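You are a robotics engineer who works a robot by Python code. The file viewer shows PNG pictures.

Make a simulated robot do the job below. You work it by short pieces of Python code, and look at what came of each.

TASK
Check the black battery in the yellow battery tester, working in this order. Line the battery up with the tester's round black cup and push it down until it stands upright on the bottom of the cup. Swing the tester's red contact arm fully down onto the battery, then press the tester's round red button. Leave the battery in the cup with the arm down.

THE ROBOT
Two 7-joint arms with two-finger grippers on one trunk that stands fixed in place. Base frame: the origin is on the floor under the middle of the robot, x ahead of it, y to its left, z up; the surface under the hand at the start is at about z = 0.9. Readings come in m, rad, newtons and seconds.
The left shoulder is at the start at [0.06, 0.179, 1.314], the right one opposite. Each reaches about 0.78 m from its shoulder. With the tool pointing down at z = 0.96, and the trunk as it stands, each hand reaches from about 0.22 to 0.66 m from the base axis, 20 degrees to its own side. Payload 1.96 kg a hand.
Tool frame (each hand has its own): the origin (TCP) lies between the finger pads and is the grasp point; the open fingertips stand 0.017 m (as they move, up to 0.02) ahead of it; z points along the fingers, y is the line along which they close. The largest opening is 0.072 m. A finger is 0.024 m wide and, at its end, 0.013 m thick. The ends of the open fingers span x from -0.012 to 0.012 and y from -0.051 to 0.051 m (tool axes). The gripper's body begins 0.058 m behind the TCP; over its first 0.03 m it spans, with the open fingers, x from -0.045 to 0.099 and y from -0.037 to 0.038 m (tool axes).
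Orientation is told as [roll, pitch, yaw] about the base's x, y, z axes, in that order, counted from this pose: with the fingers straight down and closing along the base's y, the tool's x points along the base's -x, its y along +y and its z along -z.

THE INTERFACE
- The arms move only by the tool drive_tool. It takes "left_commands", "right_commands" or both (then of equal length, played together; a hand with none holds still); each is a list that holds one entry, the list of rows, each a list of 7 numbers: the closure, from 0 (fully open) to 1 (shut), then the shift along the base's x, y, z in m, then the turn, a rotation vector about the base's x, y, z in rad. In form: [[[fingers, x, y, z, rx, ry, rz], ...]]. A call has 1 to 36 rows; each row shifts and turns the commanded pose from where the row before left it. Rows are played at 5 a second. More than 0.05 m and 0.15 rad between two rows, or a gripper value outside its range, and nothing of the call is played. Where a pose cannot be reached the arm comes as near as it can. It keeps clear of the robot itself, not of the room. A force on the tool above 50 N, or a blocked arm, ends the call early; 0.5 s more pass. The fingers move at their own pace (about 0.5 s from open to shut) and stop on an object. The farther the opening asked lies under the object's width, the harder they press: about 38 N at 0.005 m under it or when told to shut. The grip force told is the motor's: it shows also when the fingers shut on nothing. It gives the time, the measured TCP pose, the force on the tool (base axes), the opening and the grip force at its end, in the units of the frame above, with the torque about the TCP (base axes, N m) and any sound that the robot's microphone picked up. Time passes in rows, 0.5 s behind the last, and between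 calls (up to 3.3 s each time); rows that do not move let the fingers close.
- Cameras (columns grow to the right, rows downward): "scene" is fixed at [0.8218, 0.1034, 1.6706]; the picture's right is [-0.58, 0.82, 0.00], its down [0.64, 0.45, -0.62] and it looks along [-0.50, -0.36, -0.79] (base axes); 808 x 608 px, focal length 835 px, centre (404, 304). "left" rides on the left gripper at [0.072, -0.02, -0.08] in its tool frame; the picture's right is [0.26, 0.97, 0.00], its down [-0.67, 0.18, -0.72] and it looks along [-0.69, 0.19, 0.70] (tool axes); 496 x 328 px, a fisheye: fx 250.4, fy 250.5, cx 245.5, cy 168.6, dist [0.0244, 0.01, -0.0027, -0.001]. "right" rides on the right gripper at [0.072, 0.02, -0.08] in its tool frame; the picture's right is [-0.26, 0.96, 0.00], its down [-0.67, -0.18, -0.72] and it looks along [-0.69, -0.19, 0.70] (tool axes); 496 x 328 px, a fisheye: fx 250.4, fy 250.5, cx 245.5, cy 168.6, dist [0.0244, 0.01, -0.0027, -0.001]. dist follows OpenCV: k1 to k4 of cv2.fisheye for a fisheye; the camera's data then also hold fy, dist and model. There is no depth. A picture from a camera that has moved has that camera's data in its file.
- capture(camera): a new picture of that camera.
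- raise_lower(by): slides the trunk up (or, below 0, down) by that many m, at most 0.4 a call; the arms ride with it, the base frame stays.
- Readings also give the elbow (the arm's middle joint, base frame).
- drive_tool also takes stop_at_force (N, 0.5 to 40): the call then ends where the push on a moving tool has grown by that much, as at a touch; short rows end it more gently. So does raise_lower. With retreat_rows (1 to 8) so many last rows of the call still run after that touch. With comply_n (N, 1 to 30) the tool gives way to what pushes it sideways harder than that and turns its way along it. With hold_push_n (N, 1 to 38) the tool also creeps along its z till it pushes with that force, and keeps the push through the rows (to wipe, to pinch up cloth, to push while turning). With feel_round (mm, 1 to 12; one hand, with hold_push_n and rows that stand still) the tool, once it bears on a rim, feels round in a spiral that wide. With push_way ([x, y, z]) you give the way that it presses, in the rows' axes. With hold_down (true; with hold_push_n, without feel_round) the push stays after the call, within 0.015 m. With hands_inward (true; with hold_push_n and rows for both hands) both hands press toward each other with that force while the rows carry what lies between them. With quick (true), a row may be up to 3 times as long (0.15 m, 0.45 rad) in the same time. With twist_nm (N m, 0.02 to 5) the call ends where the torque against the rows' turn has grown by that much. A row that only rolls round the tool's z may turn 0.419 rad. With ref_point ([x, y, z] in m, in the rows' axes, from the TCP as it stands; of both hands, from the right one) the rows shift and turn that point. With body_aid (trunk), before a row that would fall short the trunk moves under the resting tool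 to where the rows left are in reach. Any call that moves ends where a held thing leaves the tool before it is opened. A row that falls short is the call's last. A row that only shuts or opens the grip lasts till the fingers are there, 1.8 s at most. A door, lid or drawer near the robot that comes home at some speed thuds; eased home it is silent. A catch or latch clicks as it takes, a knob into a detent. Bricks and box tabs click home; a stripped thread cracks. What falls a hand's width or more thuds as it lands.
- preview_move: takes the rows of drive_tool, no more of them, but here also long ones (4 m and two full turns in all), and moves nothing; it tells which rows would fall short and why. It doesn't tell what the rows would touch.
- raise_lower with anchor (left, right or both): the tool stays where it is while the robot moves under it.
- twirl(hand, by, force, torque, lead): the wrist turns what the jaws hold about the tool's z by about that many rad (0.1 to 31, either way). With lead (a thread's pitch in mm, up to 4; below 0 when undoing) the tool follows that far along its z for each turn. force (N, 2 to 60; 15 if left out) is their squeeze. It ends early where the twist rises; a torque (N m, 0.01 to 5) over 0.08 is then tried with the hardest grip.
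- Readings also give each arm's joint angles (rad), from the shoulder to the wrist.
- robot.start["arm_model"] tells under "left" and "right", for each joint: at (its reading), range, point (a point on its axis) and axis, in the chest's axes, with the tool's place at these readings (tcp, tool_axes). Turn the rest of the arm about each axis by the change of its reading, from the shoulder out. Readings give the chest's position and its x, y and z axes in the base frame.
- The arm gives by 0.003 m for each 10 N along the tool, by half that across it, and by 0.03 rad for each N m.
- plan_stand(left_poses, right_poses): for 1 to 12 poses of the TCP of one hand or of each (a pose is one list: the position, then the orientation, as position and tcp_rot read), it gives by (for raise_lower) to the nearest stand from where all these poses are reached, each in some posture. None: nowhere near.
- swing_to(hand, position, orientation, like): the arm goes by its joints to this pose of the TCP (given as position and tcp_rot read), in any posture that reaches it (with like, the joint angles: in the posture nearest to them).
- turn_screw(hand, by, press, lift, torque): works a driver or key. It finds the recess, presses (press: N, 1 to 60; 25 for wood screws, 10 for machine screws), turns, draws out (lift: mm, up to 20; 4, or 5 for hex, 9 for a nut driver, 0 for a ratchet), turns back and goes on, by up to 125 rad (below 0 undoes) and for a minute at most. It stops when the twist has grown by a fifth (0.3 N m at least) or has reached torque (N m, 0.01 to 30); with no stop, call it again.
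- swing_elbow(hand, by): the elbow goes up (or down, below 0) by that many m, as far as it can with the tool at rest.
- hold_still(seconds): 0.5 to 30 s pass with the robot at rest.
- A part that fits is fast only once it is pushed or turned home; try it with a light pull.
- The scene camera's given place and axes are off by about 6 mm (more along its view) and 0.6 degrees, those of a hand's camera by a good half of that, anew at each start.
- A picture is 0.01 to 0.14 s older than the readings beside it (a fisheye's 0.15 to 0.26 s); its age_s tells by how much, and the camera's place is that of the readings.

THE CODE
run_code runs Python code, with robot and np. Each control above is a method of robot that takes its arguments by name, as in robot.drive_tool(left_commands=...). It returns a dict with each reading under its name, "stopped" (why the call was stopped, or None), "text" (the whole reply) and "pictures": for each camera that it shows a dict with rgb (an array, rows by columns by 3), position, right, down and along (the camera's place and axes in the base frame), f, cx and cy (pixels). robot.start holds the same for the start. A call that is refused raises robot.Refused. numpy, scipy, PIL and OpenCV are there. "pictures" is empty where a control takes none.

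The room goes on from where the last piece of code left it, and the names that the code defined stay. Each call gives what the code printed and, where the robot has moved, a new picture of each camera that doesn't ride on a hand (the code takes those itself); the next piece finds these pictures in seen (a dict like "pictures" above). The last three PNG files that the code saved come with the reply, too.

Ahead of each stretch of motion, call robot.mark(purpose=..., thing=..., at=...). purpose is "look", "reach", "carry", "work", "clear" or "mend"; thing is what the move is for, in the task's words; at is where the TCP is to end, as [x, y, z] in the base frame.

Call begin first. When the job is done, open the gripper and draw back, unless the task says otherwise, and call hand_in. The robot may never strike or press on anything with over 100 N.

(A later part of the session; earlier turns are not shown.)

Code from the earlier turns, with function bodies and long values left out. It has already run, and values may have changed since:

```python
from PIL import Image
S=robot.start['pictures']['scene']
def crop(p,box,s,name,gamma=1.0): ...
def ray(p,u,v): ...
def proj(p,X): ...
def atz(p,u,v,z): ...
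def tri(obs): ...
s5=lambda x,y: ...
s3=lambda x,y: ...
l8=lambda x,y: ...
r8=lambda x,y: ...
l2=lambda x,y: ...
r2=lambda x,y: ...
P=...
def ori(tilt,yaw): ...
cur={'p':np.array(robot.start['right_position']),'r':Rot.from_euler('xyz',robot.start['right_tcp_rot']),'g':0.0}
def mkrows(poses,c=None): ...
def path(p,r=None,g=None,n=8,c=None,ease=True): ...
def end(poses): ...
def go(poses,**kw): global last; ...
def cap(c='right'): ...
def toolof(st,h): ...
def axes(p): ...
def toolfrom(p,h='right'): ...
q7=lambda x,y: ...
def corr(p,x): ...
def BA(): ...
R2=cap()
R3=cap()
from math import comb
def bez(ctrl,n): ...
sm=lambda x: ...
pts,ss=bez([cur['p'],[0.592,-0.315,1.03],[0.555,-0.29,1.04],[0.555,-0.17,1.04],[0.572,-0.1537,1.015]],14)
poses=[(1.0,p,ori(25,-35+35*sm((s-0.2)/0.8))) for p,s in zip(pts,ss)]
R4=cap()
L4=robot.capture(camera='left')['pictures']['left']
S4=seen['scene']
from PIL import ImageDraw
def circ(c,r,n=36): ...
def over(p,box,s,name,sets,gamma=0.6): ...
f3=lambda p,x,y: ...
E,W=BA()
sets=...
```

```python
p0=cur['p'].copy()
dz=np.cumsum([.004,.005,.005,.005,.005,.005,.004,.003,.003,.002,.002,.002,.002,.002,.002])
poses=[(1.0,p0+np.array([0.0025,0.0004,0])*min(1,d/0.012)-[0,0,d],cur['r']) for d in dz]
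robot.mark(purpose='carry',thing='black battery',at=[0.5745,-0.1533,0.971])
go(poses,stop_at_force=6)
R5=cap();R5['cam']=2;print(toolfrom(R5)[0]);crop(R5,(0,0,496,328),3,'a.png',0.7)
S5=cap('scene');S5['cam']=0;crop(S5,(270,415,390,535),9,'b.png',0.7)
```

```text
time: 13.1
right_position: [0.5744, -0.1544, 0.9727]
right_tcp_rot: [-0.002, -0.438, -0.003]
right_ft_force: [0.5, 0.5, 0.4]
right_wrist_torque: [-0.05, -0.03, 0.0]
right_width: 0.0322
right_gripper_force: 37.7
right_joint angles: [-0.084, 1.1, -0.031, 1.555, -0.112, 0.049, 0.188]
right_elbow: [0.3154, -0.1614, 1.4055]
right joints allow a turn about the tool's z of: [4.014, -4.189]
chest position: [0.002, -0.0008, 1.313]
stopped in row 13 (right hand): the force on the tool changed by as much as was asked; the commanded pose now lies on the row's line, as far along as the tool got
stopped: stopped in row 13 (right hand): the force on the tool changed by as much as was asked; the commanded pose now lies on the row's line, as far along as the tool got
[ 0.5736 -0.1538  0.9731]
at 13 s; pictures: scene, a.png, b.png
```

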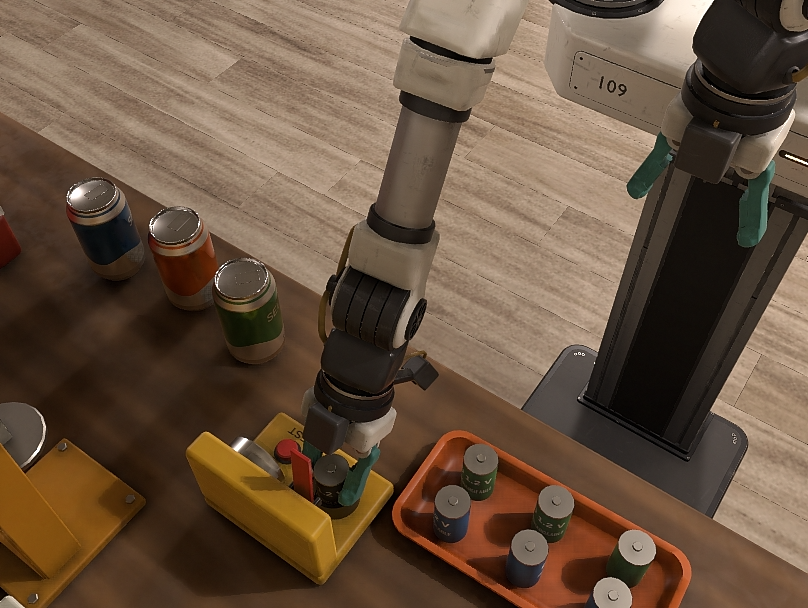

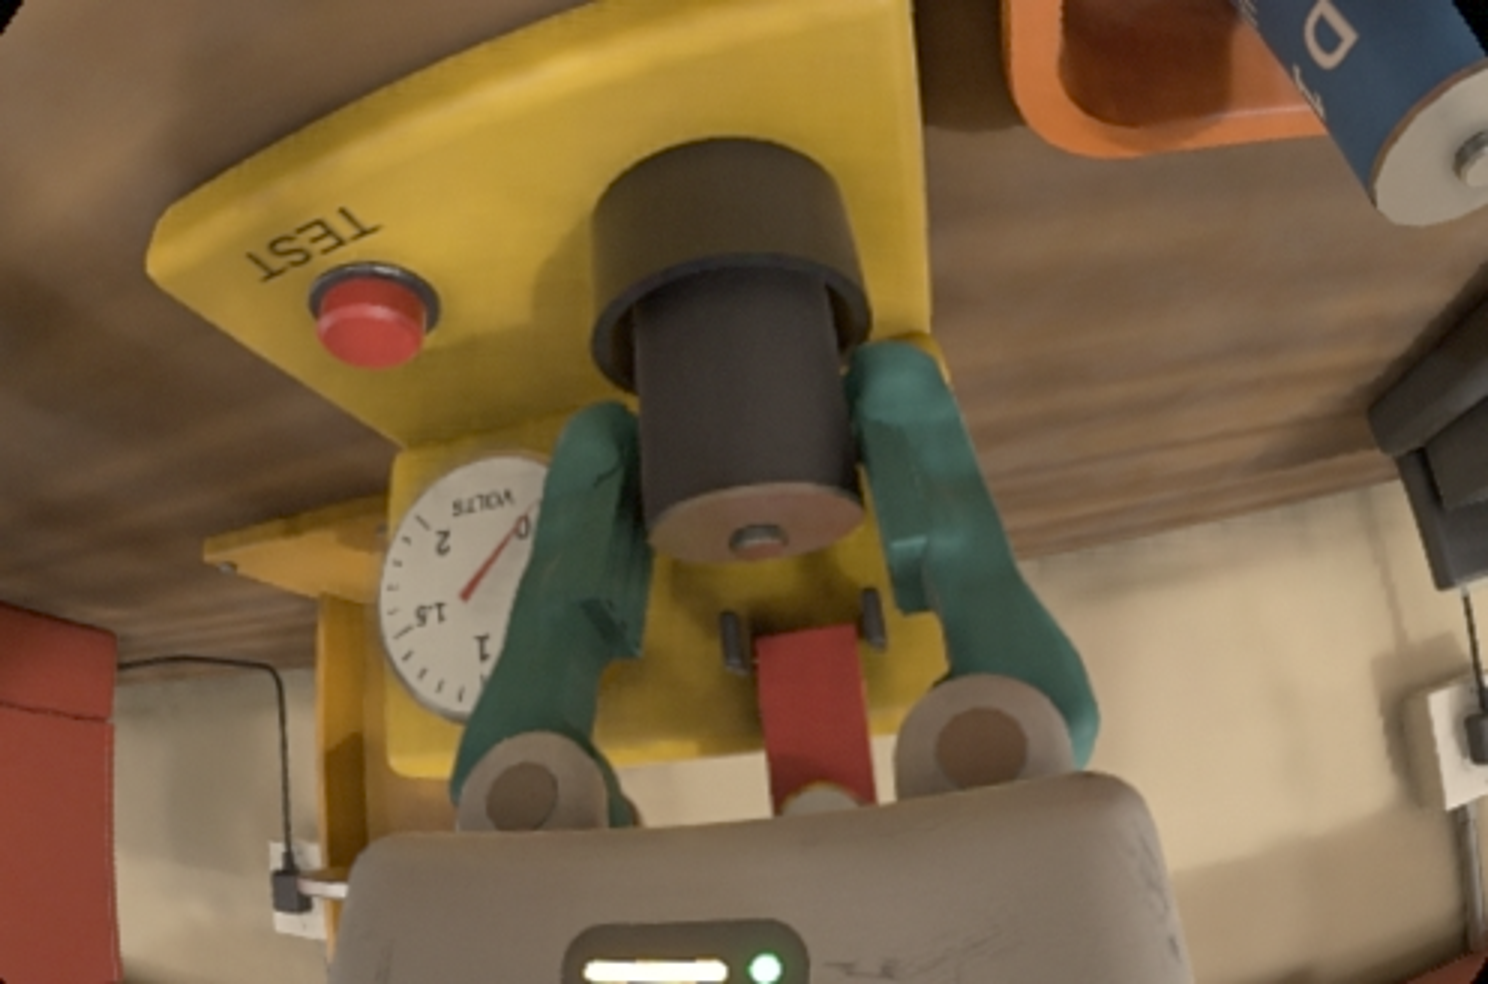

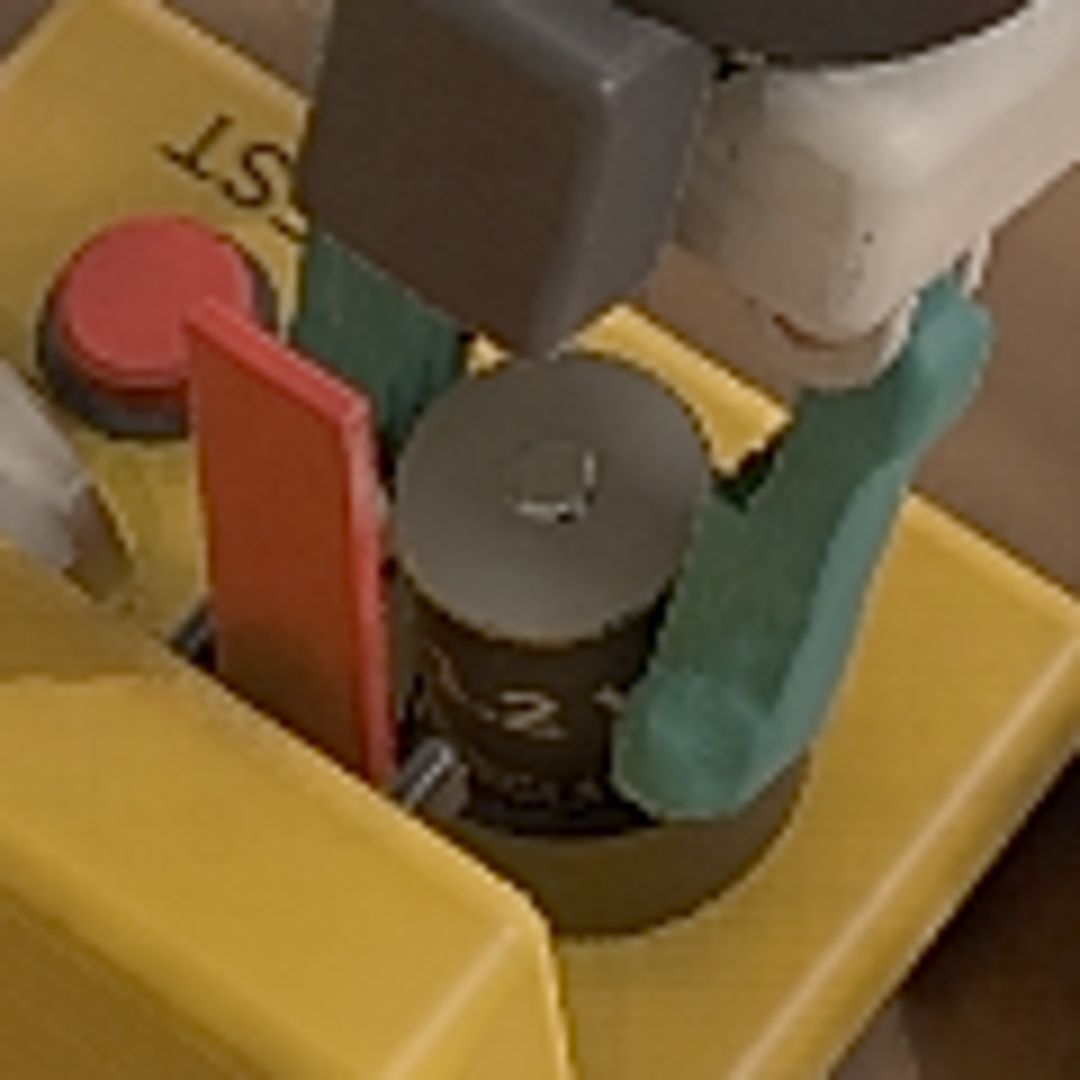

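```python
robot.mark(purpose='clear',thing='black battery',at=[0.574,-0.1545,1.06])
cur['r']=ori(25,0)
p0=cur['p'].copy()
go([(0.3,p0,cur['r'])])
pts,ss=bez([p0,p0+[0,0,0.04],[0.574,-0.1545,1.06]],6)
poses=[(g,p,ori(25-3*sm((s-0.4)/0.6),0)) for p,s,g in zip(pts,ss,[.3,.3,.3,.3,.6,.9])]
go(poses)
R6=cap();R6['cam']=2;print(toolfrom(R6)[0]);crop(R6,(0,0,496,328),3,'a.png',0.7)
S6=cap('scene');S6['cam']=0;crop(S6,(260,380,400,530),7,'b.png',0.7)
```

```text
time: 13.8
right_position: [0.574, -0.1545, 0.9727]
right_tcp_rot: [-0.002, -0.438, -0.003]
right_ft_force: [-0.4, -0.3, 0.8]
right_mean force: [0.48, 0.22, 0.5]
right_wrist_torque: [0.0, -0.03, -0.02]
right_width: 0.0502
right_gripper_force: 0.0
right_joint angles: [-0.084, 1.1, -0.031, 1.557, -0.112, 0.049, 0.188]
right_elbow: [0.3154, -0.1614, 1.4055]
right joints allow a turn about the tool's z of: [4.014, -4.189]
chest position: [0.0019, -0.0008, 1.3131]
stopped: None
time: 15.7
right_position: [0.574, -0.153, 1.0601]
right_tcp_rot: [-0.002, -0.383, -0.003]
right_ft_force: [0.8, -0.6, -0.9]
right_wrist_torque: [0.0, 0.02, -0.02]
right_width: 0.0073
right_gripper_force: 0.0
right_joint angles: [-0.056, 0.853, 0.007, 1.639, -0.112, 0.265, 0.162]
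right_elbow: [0.2843, -0.1642, 1.4646]
right joints allow a turn about the tool's z of: [3.84, -4.014]
chest position: [0.002, -0.0009, 1.3131]
stopped: None
[ 0.5747 -0.1526  1.0607]
at 16 s; pictures: scene, a.png, b.png
```

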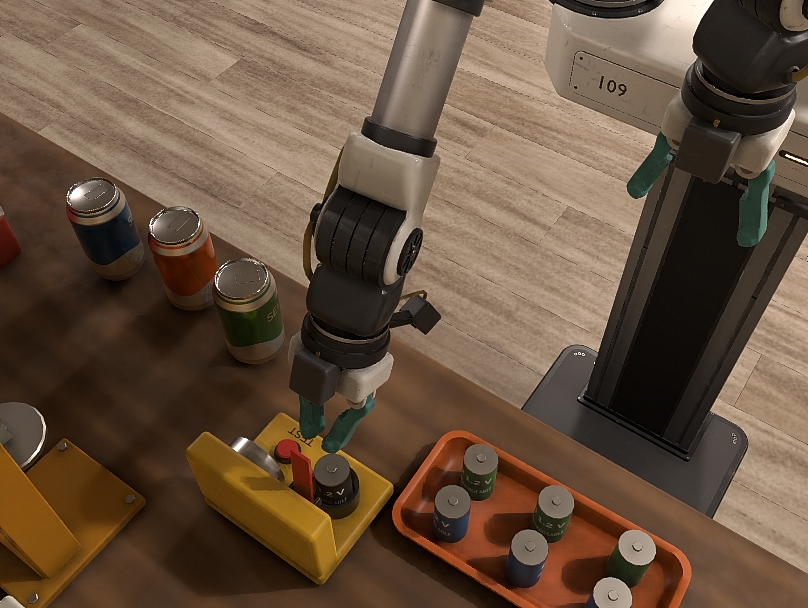

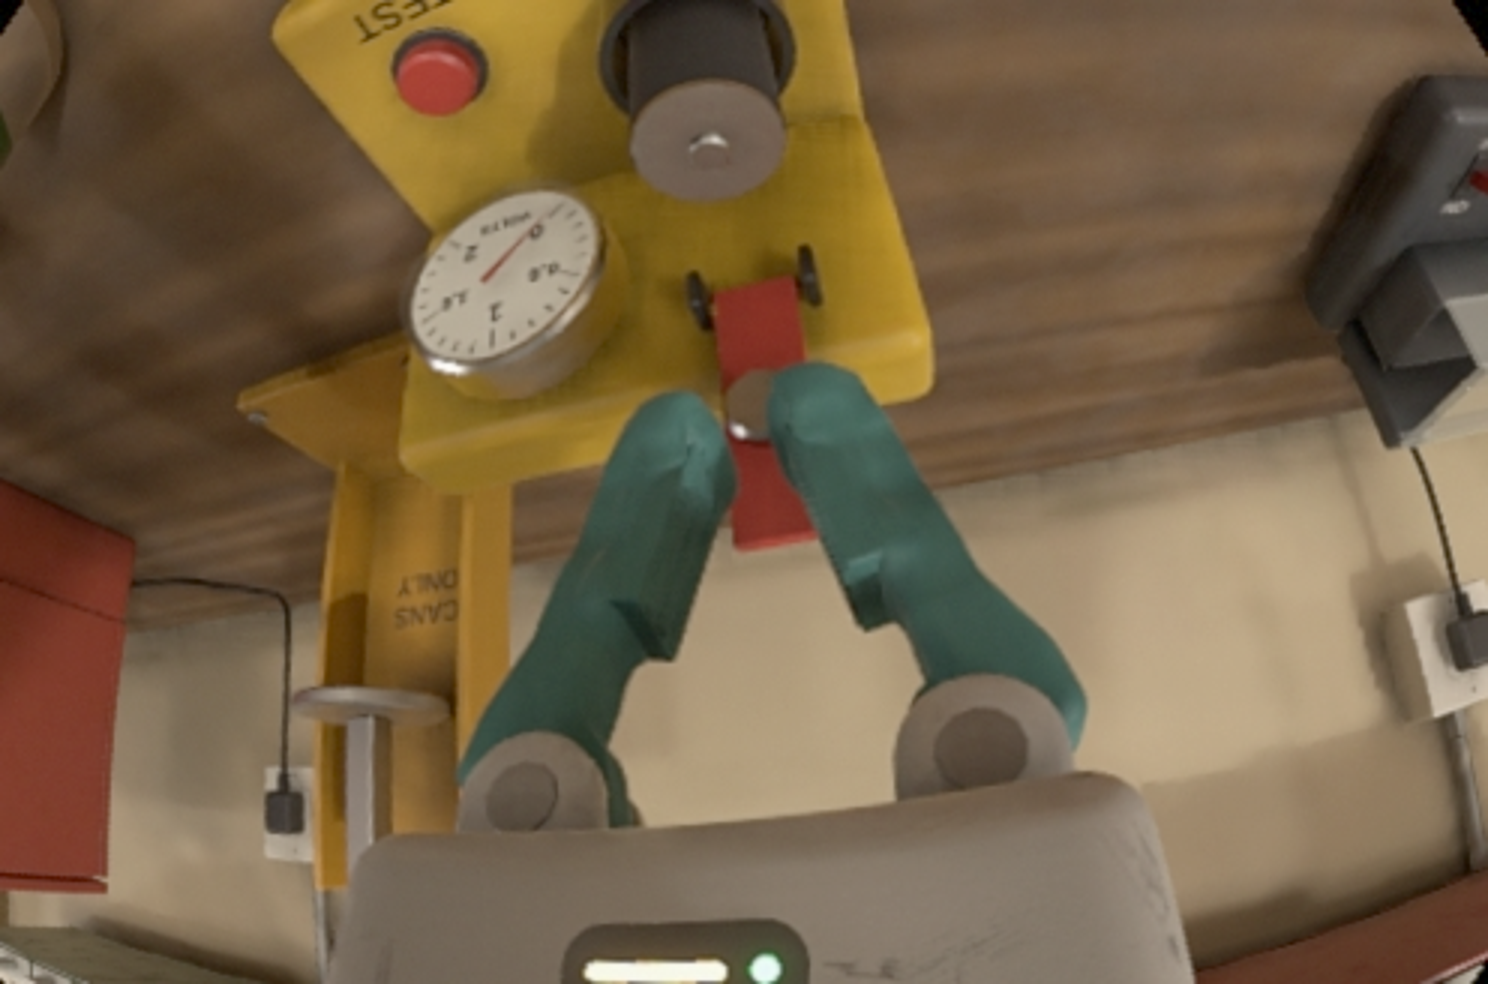

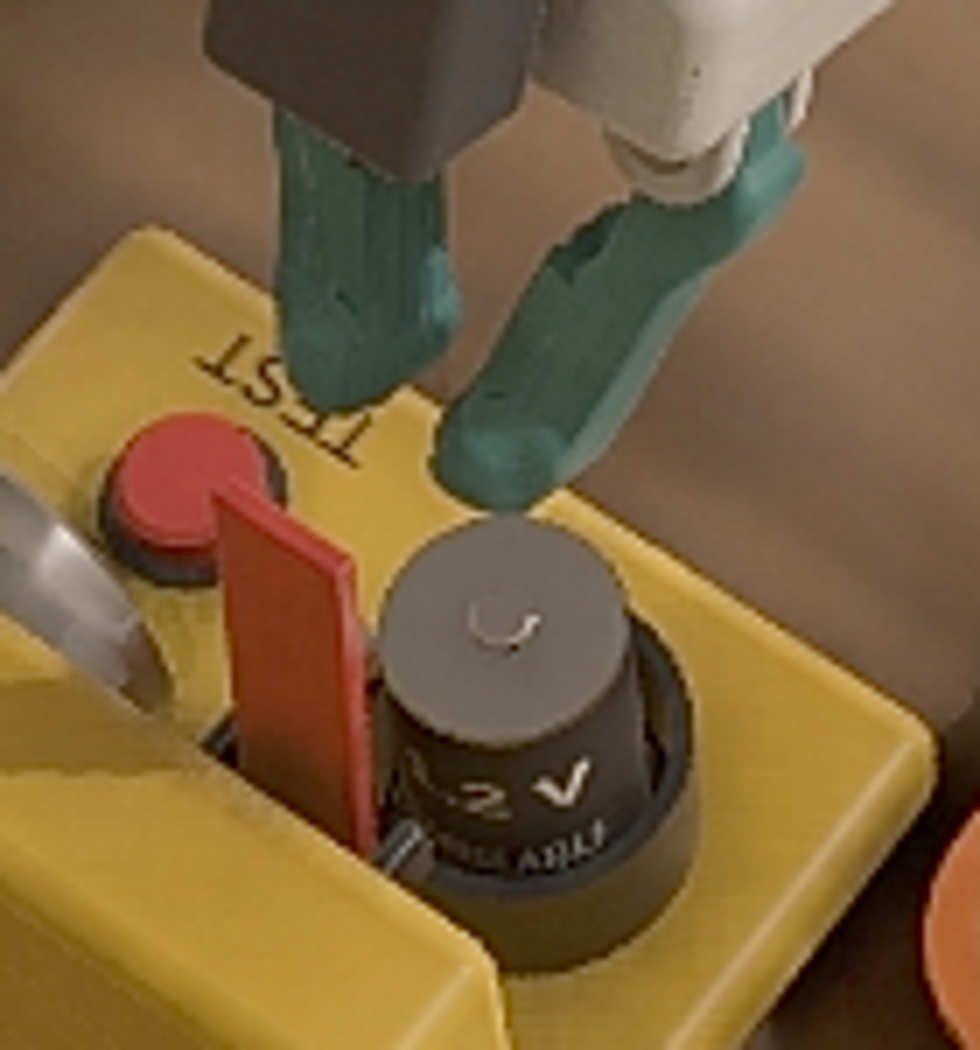

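```python
cur['p']=np.array([0.5742,-0.1533,1.0602])
Y=-0.1541
pts,ss=bez([cur['p'],[0.576,Y,1.10],[0.615,Y,1.118],[0.632,Y,1.09],[0.632,Y,1.060]],8)
print(pts)
poses=[(1.0,p,ori(22-4*s,0)) for p,s in zip(pts,ss)]
robot.mark(purpose='reach',thing="tester's red contact arm",at=[0.632,Y,1.06])
go(poses)
R7=cap();R7['cam']=2;print(toolfrom(R7)[0]);crop(R7,(0,0,496,328),3,'a.png',0.7)
S7=cap('scene');S7['cam']=0;crop(S7,(220,400,380,560),7,'b.png',0.7)
```

```text
[[ 0.5746 -0.1534  1.0648]
 [ 0.5776 -0.1536  1.0766]
 [ 0.5869 -0.1539  1.091 ]
 [ 0.6043 -0.154   1.0994]
 [ 0.6219 -0.1541  1.0918]
 [ 0.6298 -0.1541  1.0766]
 [ 0.6318 -0.1541  1.0646]
 [ 0.632  -0.1541  1.06  ]]
time: 17.7
right_position: [0.6322, -0.1532, 1.0612]
right_tcp_rot: [-0.004, -0.315, 0.001]
right_ft_force: [-0.3, 0.7, -0.4]
right_wrist_torque: [0.02, -0.02, -0.01]
right_width: 0.0001
right_gripper_force: 35.3
right_joint angles: [-0.024, 1.052, 0.042, 1.22, -0.099, 0.553, 0.115]
right_elbow: [0.312, -0.1709, 1.416]
right joints allow a turn about the tool's z of: [3.491, -3.665]
chest position: [0.0022, -0.0009, 1.3131]
stopped: None
[ 0.6326 -0.1549  1.0608]
at 18 s; pictures: scene, a.png, b.png
```

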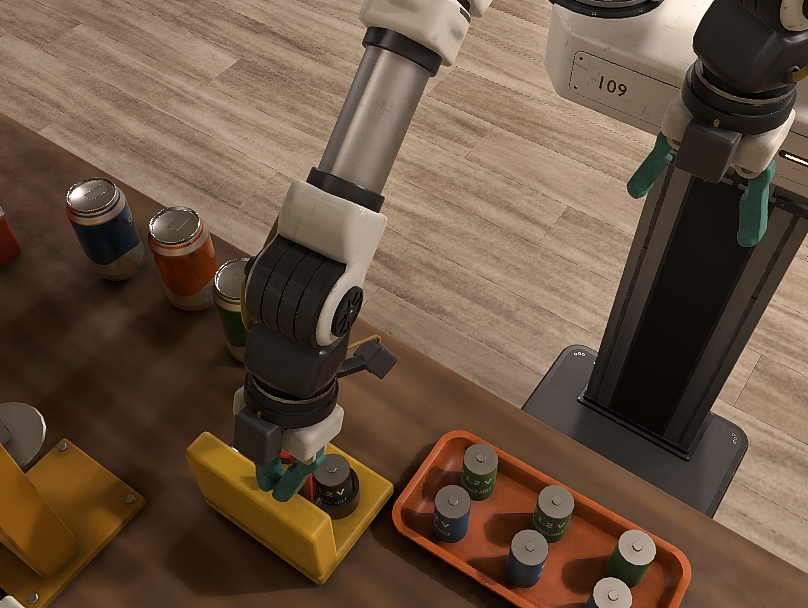

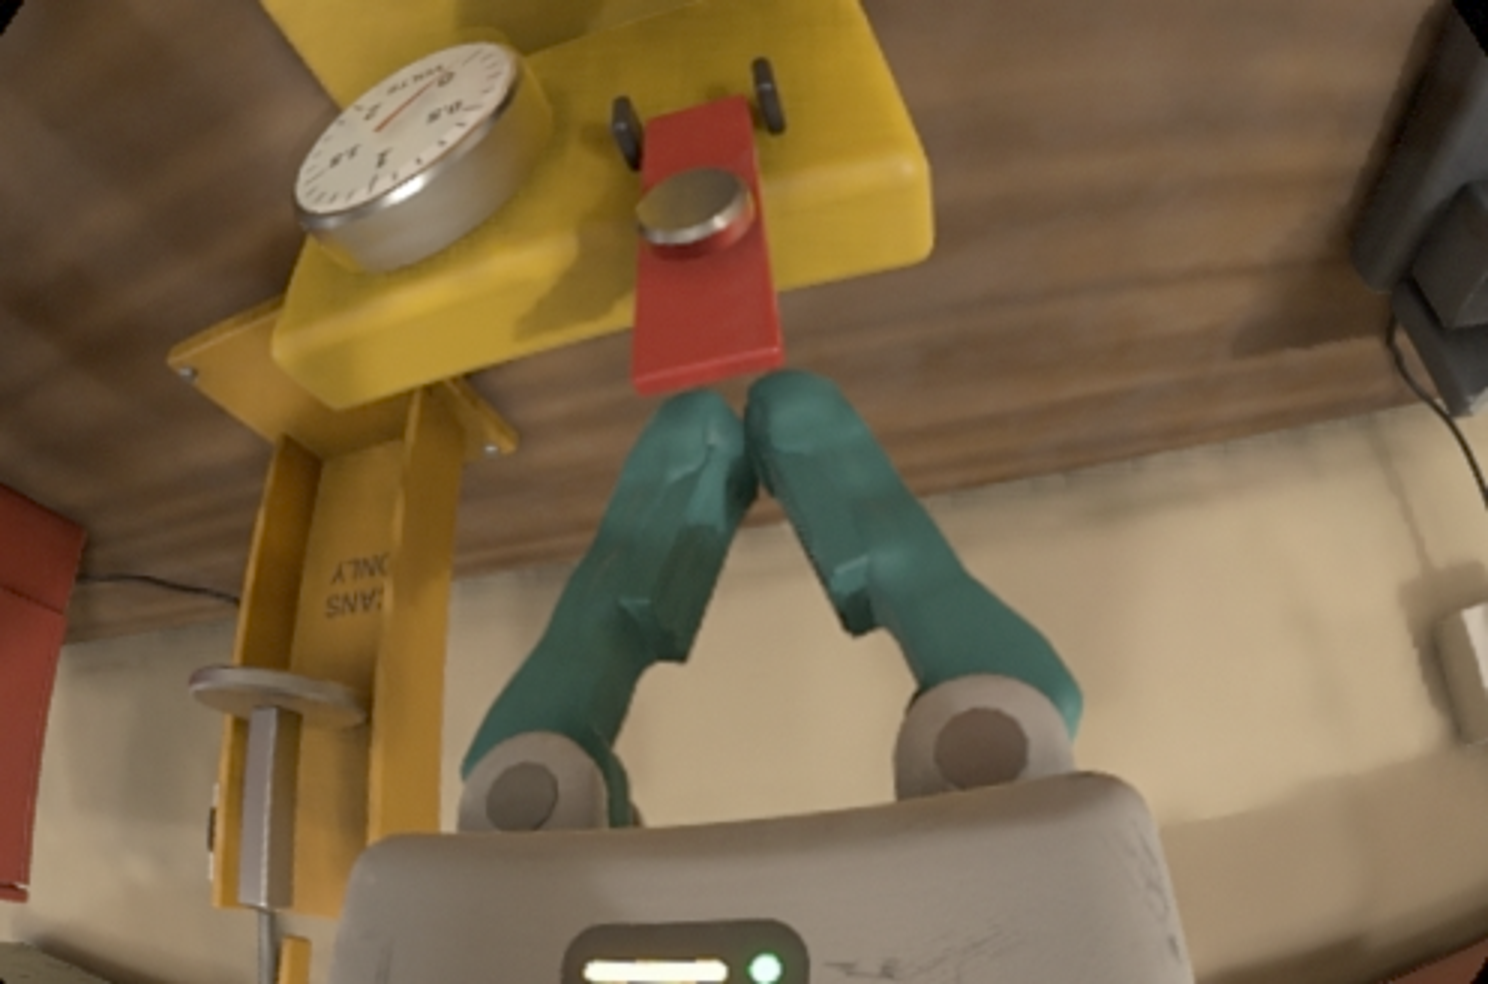

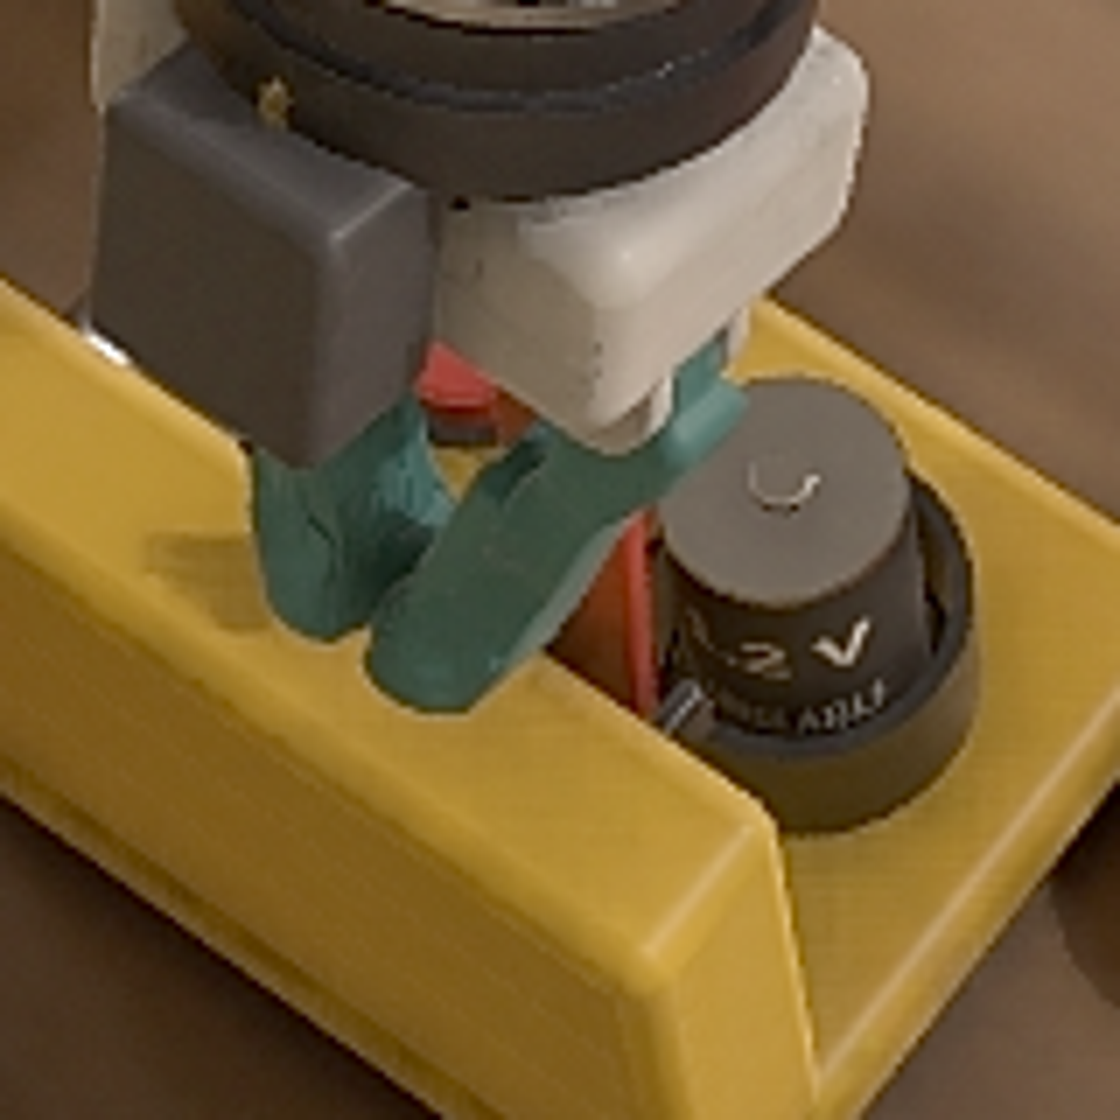

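```python
def T(*o): return tri([(corr(p,E),u,v) for p,u,v in o])
print('tipR',T(f3(R7,635,385),f3(R6,734,547),f3(R4,772,777)))
print('tipL',T(f3(R7,782,351),f3(R4,875,766)))
print('baseR',T(f3(R7,645,122),f3(R6,714,294),f3(R5,757,638)))
print('baseL',T(f3(R7,747,96),f3(R6,795,278),f3(R5,855,625)))
print('hR',T(f3(R7,627,133),f3(R6,700,301),f3(R5,735,643)))
print('hL',T(f3(R7,768,96),f3(R6,809,276),f3(R5,873,618)))
print('stud',T(f3(R7,692,204),f3(R4,802,613)))
print('btn',T(f3(R6,436,85),f3(R5,371,337),f3(R4,405,193)))
print('nub',T(f3(R6,709,155),f3(R5,760,546)))
H=np.array([0.6135,Y,0.990]);zt=np.array([np.sin(np.radians(18)),0,-np.cos(np.radians(18))])
def arc(phi):
    f=np.radians(phi);u=np.array([-np.cos(f),0,np.sin(f)]);n=np.array([np.sin(f),0,np.cos(f)])
    s=np.interp(phi,[0,72,90],[0.047,0.061,0.062])
    return H+s*u+0.014*n-0.007*zt
for a in(85,75,60,45,30,15,0,-8):print(a,arc(a))
```

```text
tipR (array([ 0.6055, -0.1643,  1.0584]), [array([0.8, 0.3]), array([ 0. , -0.6]), array([-0.6,  0.5])])
tipL (array([ 0.6047, -0.1449,  1.0585]), [array([ 0.6, -0.2]), array([-0.4,  0.1])])
baseR (array([ 0.6115, -0.165 ,  0.9904]), [array([1.5, 0.3]), array([-0.4, -0.7]), array([-0.9,  0.6])])
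baseL (array([ 0.6116, -0.1451,  0.9908]), [array([1.2, 0.5]), array([-0.7, -0.8]), array([-0.2,  0.6])])
hR (array([ 0.6126, -0.1693,  0.9905]), [array([1.2, 0.3]), array([-0.8, -0.6]), array([-0.1,  0.5])])
hL (array([ 0.6134, -0.1416,  0.9897]), [array([0.9, 0.5]), array([-0.4, -0.8]), array([-0.3,  0.5])])
stud (array([ 0.6034, -0.1547,  1.0284]), [array([ 1. , -0.3]), array([-0.8,  0.2])])
btn (array([ 0.5649, -0.2259,  0.9296]), [array([-0.2, -0.4]), array([ 0.6, -0.4]), array([-0.2,  0.7])])
nub (array([ 0.5757, -0.1552,  0.9824]), [array([ 0.1, -0. ]), array([-0.1,  0. ])])
85 [ 0.6199 -0.1541  1.0594]
75 [ 0.609  -0.1541  1.0594]
60 [ 0.5941 -0.1541  1.0545]
45 [ 0.5818 -0.1541  1.046 ]
30 [ 0.5726 -0.1541  1.0352]
15 [ 0.5667 -0.1541  1.0231]
0 [ 0.5643 -0.1541  1.0107]
-8 [ 0.5628 -0.1541  1.004 ]
at 18 s; pictures: none, as the robot has not moved
```

```python
H=np.array([0.6128,-0.1546,0.9895])
angs=[85,80,75,70,65,60,55,50,45,40,35,30,25,20,15,11,8,5.5,3,0.5,-2,-4.5,-7,-9.5,-12]
poses=[(1.0,np.array([0.628,-0.1544,1.0595]),cur['r']),(1.0,np.array([0.624,-0.1546,1.059]),cur['r'])]
for a in angs:
    p=arc(a)
    if a<3: p[0]=arc(3)[0]
    poses.append((1.0,p,cur['r']))
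robot.mark(purpose='work',thing="tester's red contact arm",at=arc(0).tolist())
go(poses,stop_at_force=7)
R8=cap();R8['cam']=2;print(toolfrom(R8)[0]);crop(R8,(0,0,496,328),3,'a.png',0.7)
S8=cap('scene');S8['cam']=0;crop(S8,(250,400,390,540),7,'b.png',0.7)
```

```text
time: 23.6
right_position: [0.5638, -0.1547, 1.0084]
right_tcp_rot: [-0.004, -0.315, 0.001]
right_ft_force: [0.8, -0.4, 1.3]
right_wrist_torque: [-0.05, -0.01, 0.0]
right_width: 0.0001
right_gripper_force: 32.9
right_joint angles: [-0.049, 0.991, 0.009, 1.573, -0.105, 0.26, 0.148]
right_elbow: [0.3057, -0.1653, 1.4316]
right joints allow a turn about the tool's z of: [3.665, -3.84]
chest position: [0.002, -0.0009, 1.313]
heard: click
stopped in row 27 (right hand): the force on the tool changed by as much as was asked; the commanded pose now lies on the row's line, as far along as the tool got
stopped: stopped in row 27 (right hand): the force on the tool changed by as much as was asked; the commanded pose now lies on the row's line, as far along as the tool got
[ 0.5631 -0.1562  1.0093]
at 24 s; pictures: scene, a.png, b.png
```

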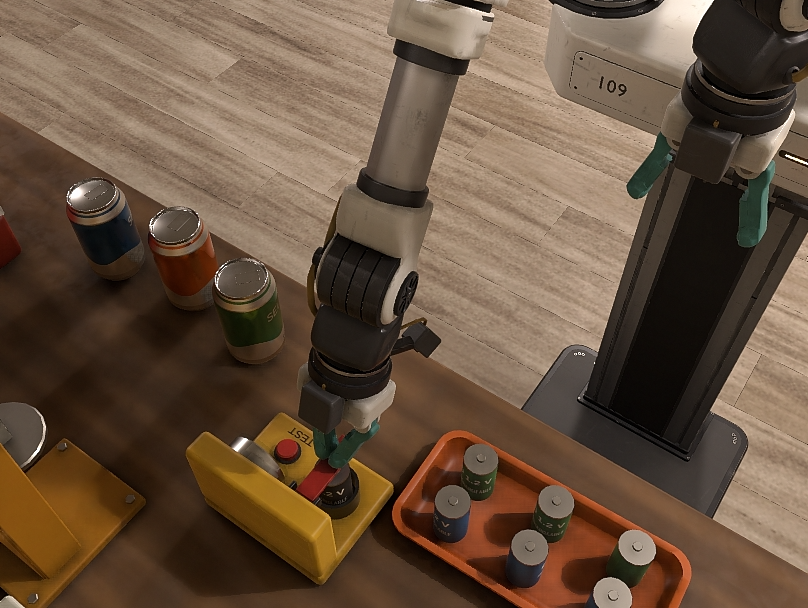

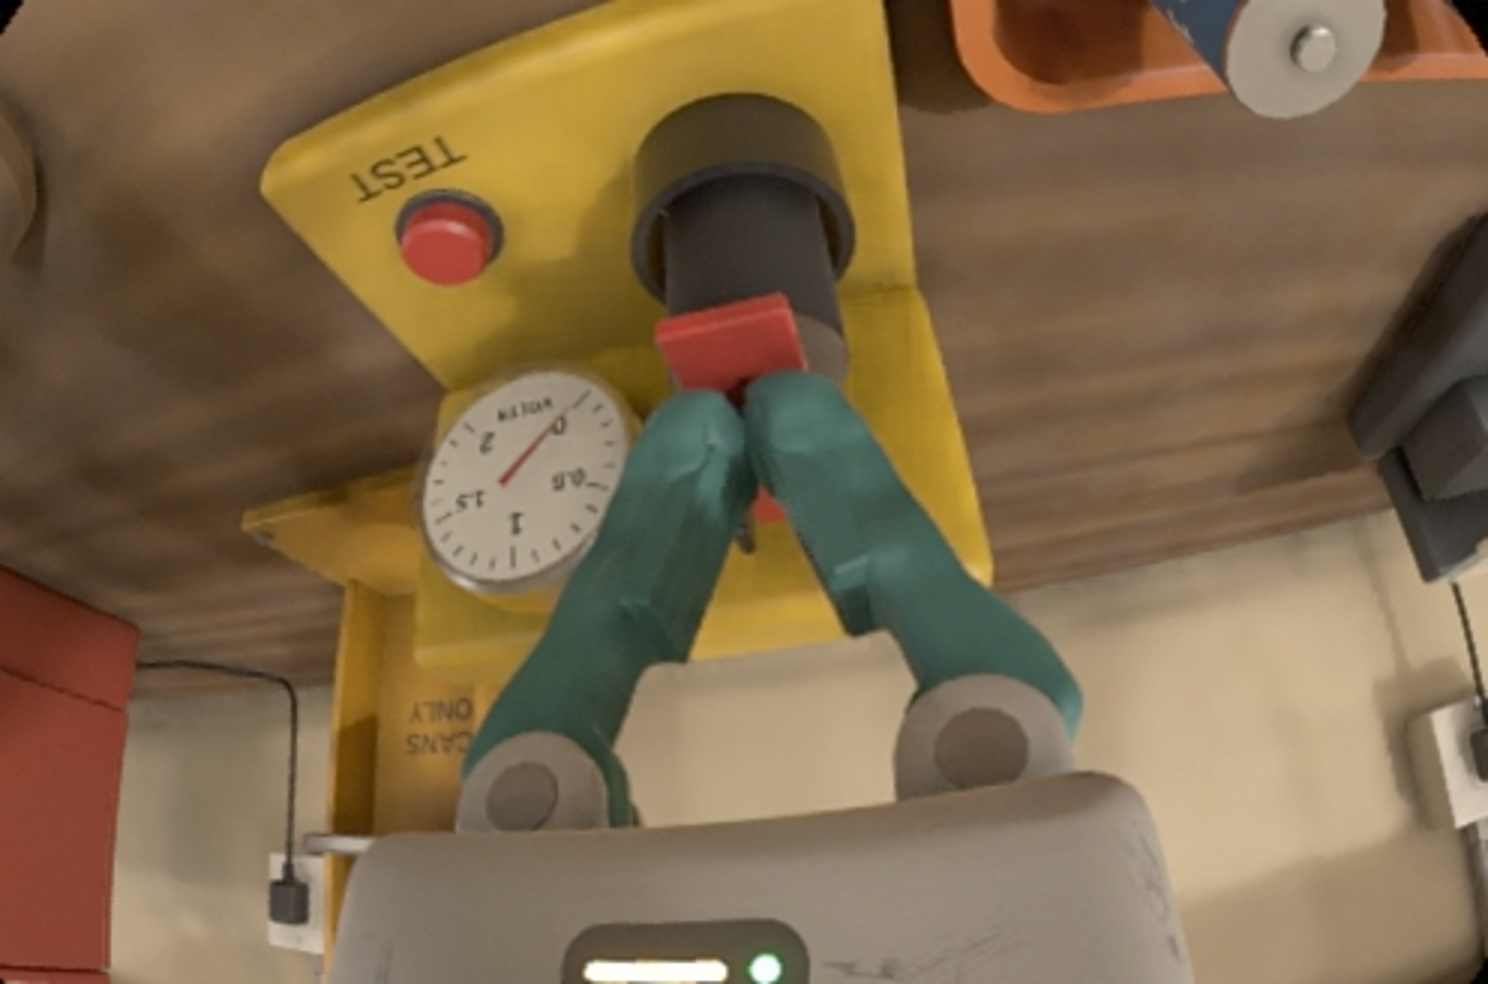

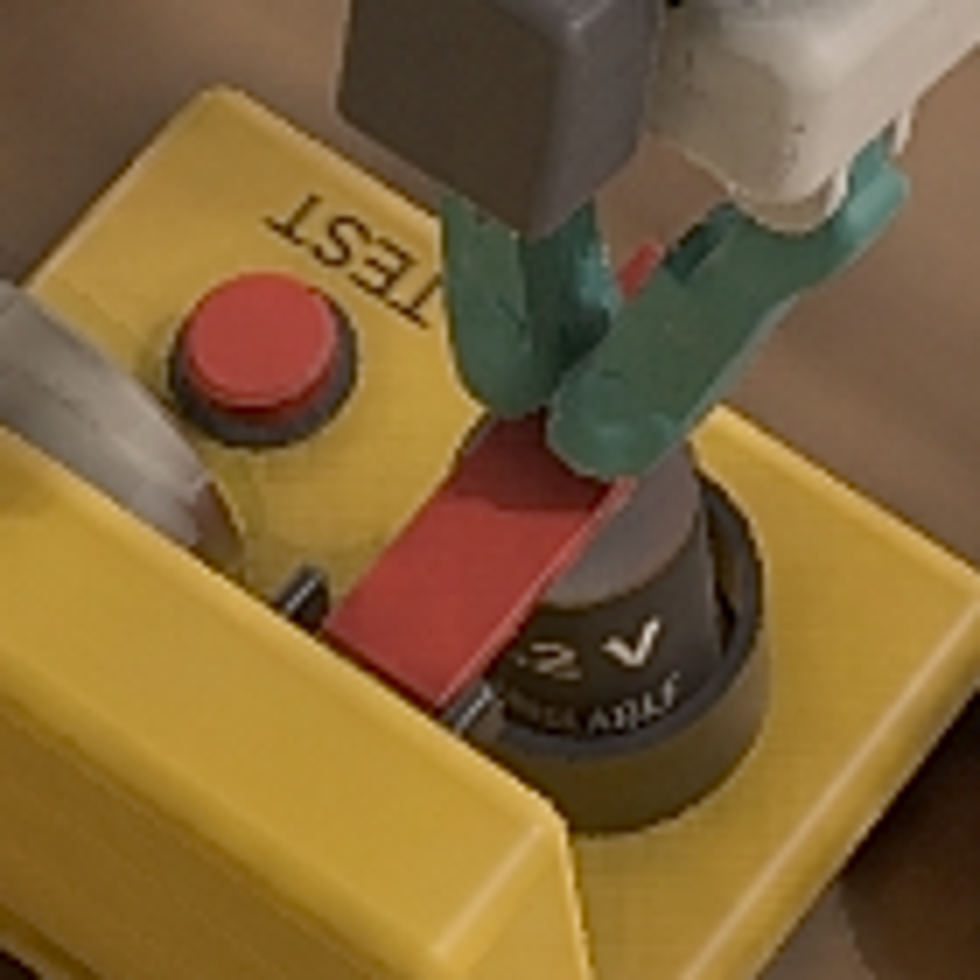

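```python
cur['r']=ori(18,0)
B=np.array([0.5627,-0.2252,0.958])
pts,ss=bez([cur['p'],cur['p']+[0,0,0.035],[0.5627,-0.215,1.05],[0.5627,-0.2252,1.02],B],9)
print(pts)
robot.mark(purpose='reach',thing="tester's round red button",at=B.tolist())
go([(1.0,p,cur['r']) for p in pts])
R9=cap();R9['cam']=2;print(toolfrom(R9)[0]);crop(R9,(0,0,496,328),3,'a.png',0.7)
S9=cap('scene');S9['cam']=0;crop(S9,(220,380,390,540),6,'b.png',0.7)
L9=robot.capture(camera='left')['pictures']['left'];L9['cam']=1;crop(L9,(30,70,170,190),8,'c.png',0.7)
```

```text
[[ 0.5638 -0.1552  1.0133]
 [ 0.5637 -0.1609  1.0249]
 [ 0.5634 -0.1771  1.0344]
 [ 0.563  -0.1991  1.0326]
 [ 0.5628 -0.2158  1.0163]
 [ 0.5627 -0.2227  0.9949]
 [ 0.5627 -0.2248  0.976 ]
 [ 0.5627 -0.2252  0.9629]
 [ 0.5627 -0.2252  0.958 ]]
time: 25.7
right_position: [0.5633, -0.2253, 0.9596]
right_tcp_rot: [-0.001, -0.314, -0.001]
right_ft_force: [0.1, 0.6, -0.1]
right_wrist_torque: [0.0, -0.01, -0.02]
right_width: 0.0001
right_gripper_force: 35.1
right_joint angles: [0.161, 1.141, 0.073, 1.487, -0.131, 0.201, -0.016]
right_elbow: [0.318, -0.2199, 1.3934]
right joints allow a turn about the tool's z of: [4.014, -3.84]
chest position: [0.0021, -0.0012, 1.3131]
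stopped: None
[ 0.562  -0.2267  0.9597]
at 26 s; pictures: scene, a.png, b.png, c.png
```

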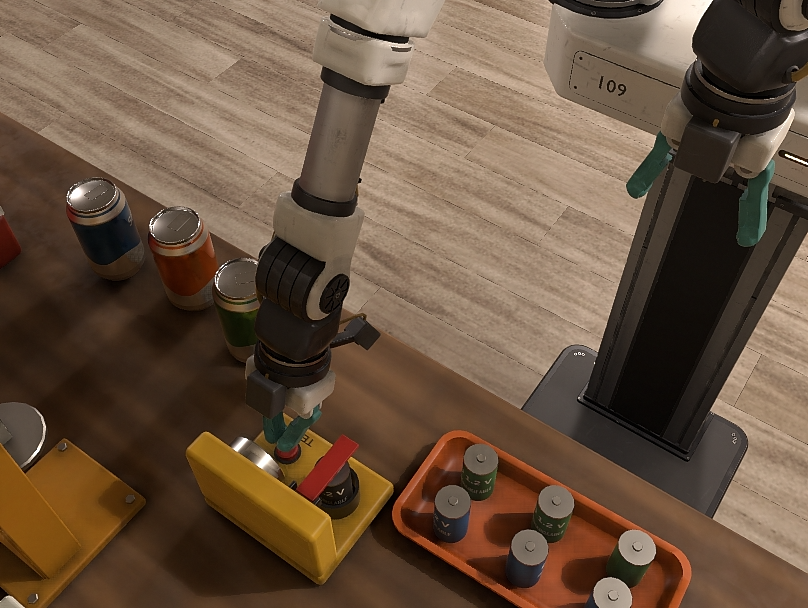

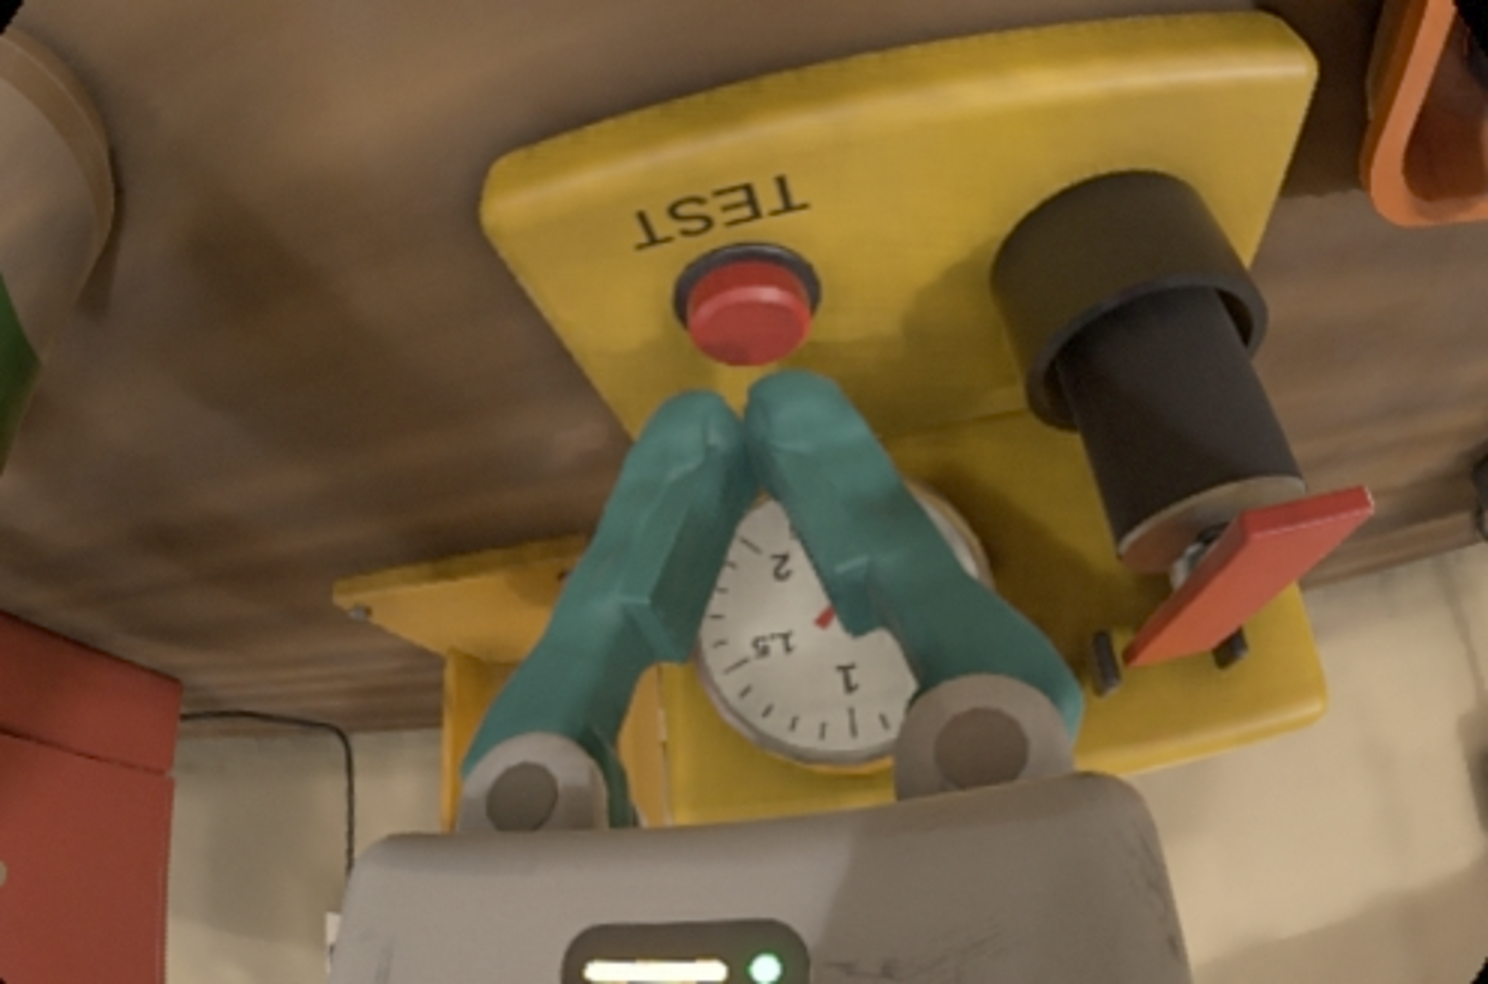

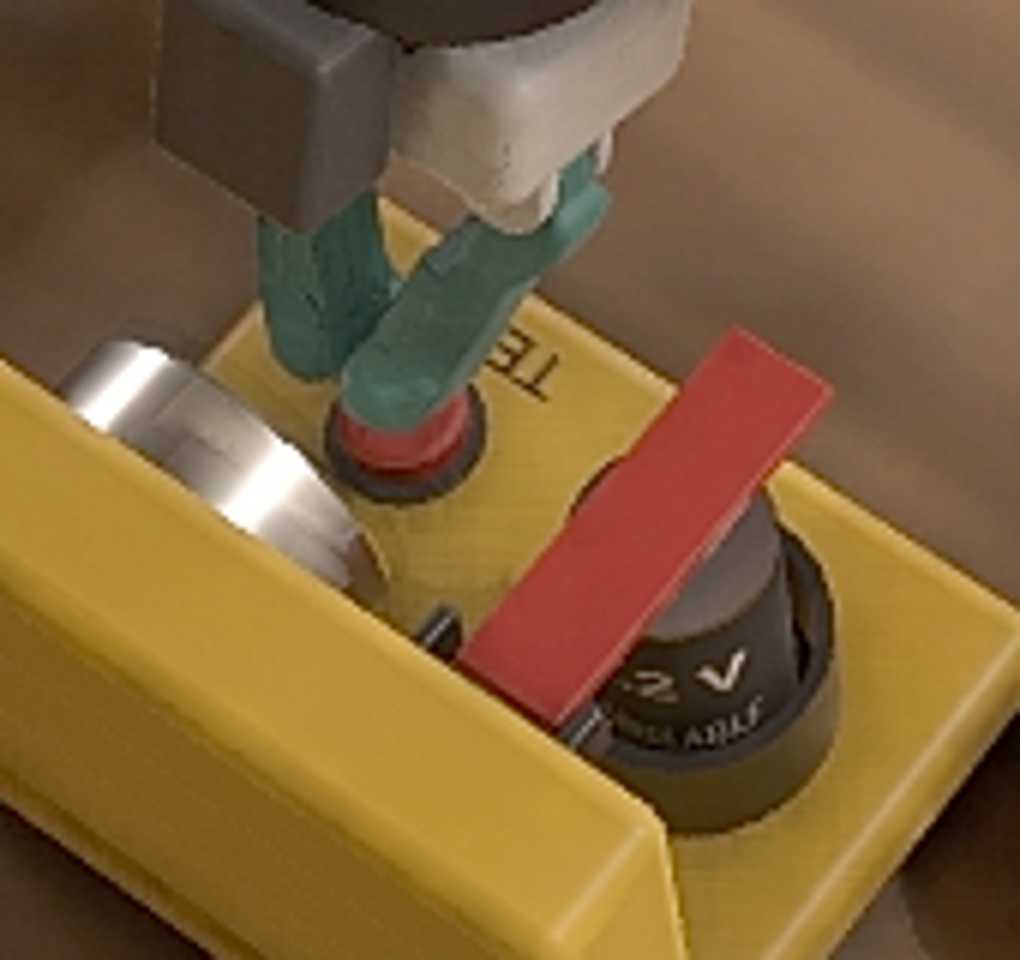

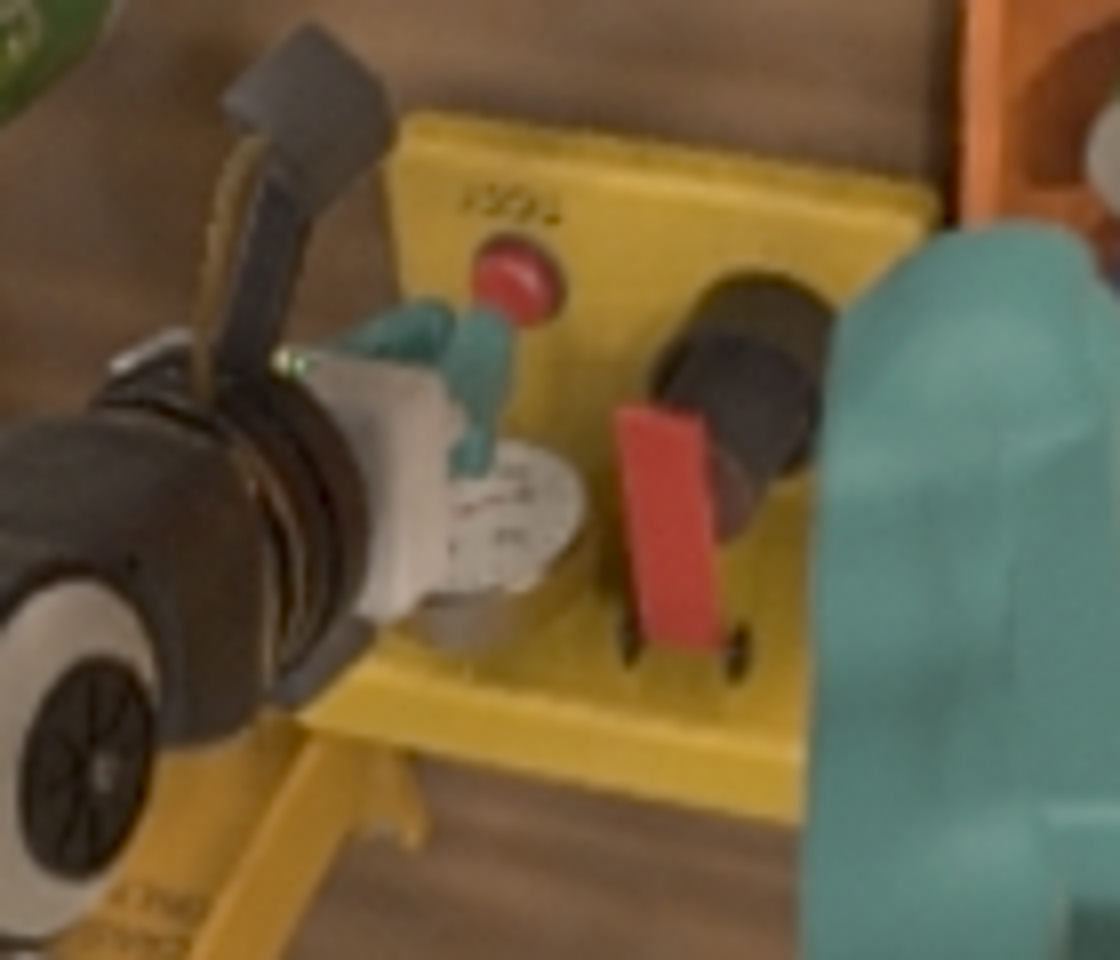

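```python
s6=lambda x,y:(S9,220+x/6,380+y/6)
print('btn',T(f3(R9,749,328),s5(636,338)))
print('tipL',T(f3(R9,793,400),s6(392,385)))
print('tipR',T(f3(R9,700,420),s6(315,335)))
print('armtip R',T(f3(R9,1250,535),s6(737,327)),'L',T(f3(R9,1373,508),s6(832,389)),'base',T(f3(R9,1127,667),s6(460,660)))
t,M=toolfrom(R9);print(t+0.008*zt)
crop(R9,(350,140,470,240),9,'a.png',0.6)
```

```text
btn (array([ 0.5636, -0.2261,  0.9272]), [array([-0.2,  0.2]), array([0.1, 0. ])])
tipL (array([ 0.5671, -0.2217,  0.9428]), [array([-2.5,  1.7]), array([1.3, 0.8])])
tipR (array([ 0.5674, -0.2383,  0.9427]), [array([-2.4,  1.6]), array([1.2, 0.9])])
armtip R (array([ 0.5441, -0.165 ,  0.9881]), [array([-0.2,  0.2]), array([ 0.1, -0. ])]) L (array([ 0.5443, -0.1461,  0.9882]), [array([-0.3,  0.2]), array([ 0.1, -0.1])]) base (array([ 0.6128, -0.1646,  0.9877]), [array([-0.1,  0.1]), array([ 0.1, -0. ])])
[ 0.5644 -0.2267  0.9521]
at 26 s; pictures: a.png
```

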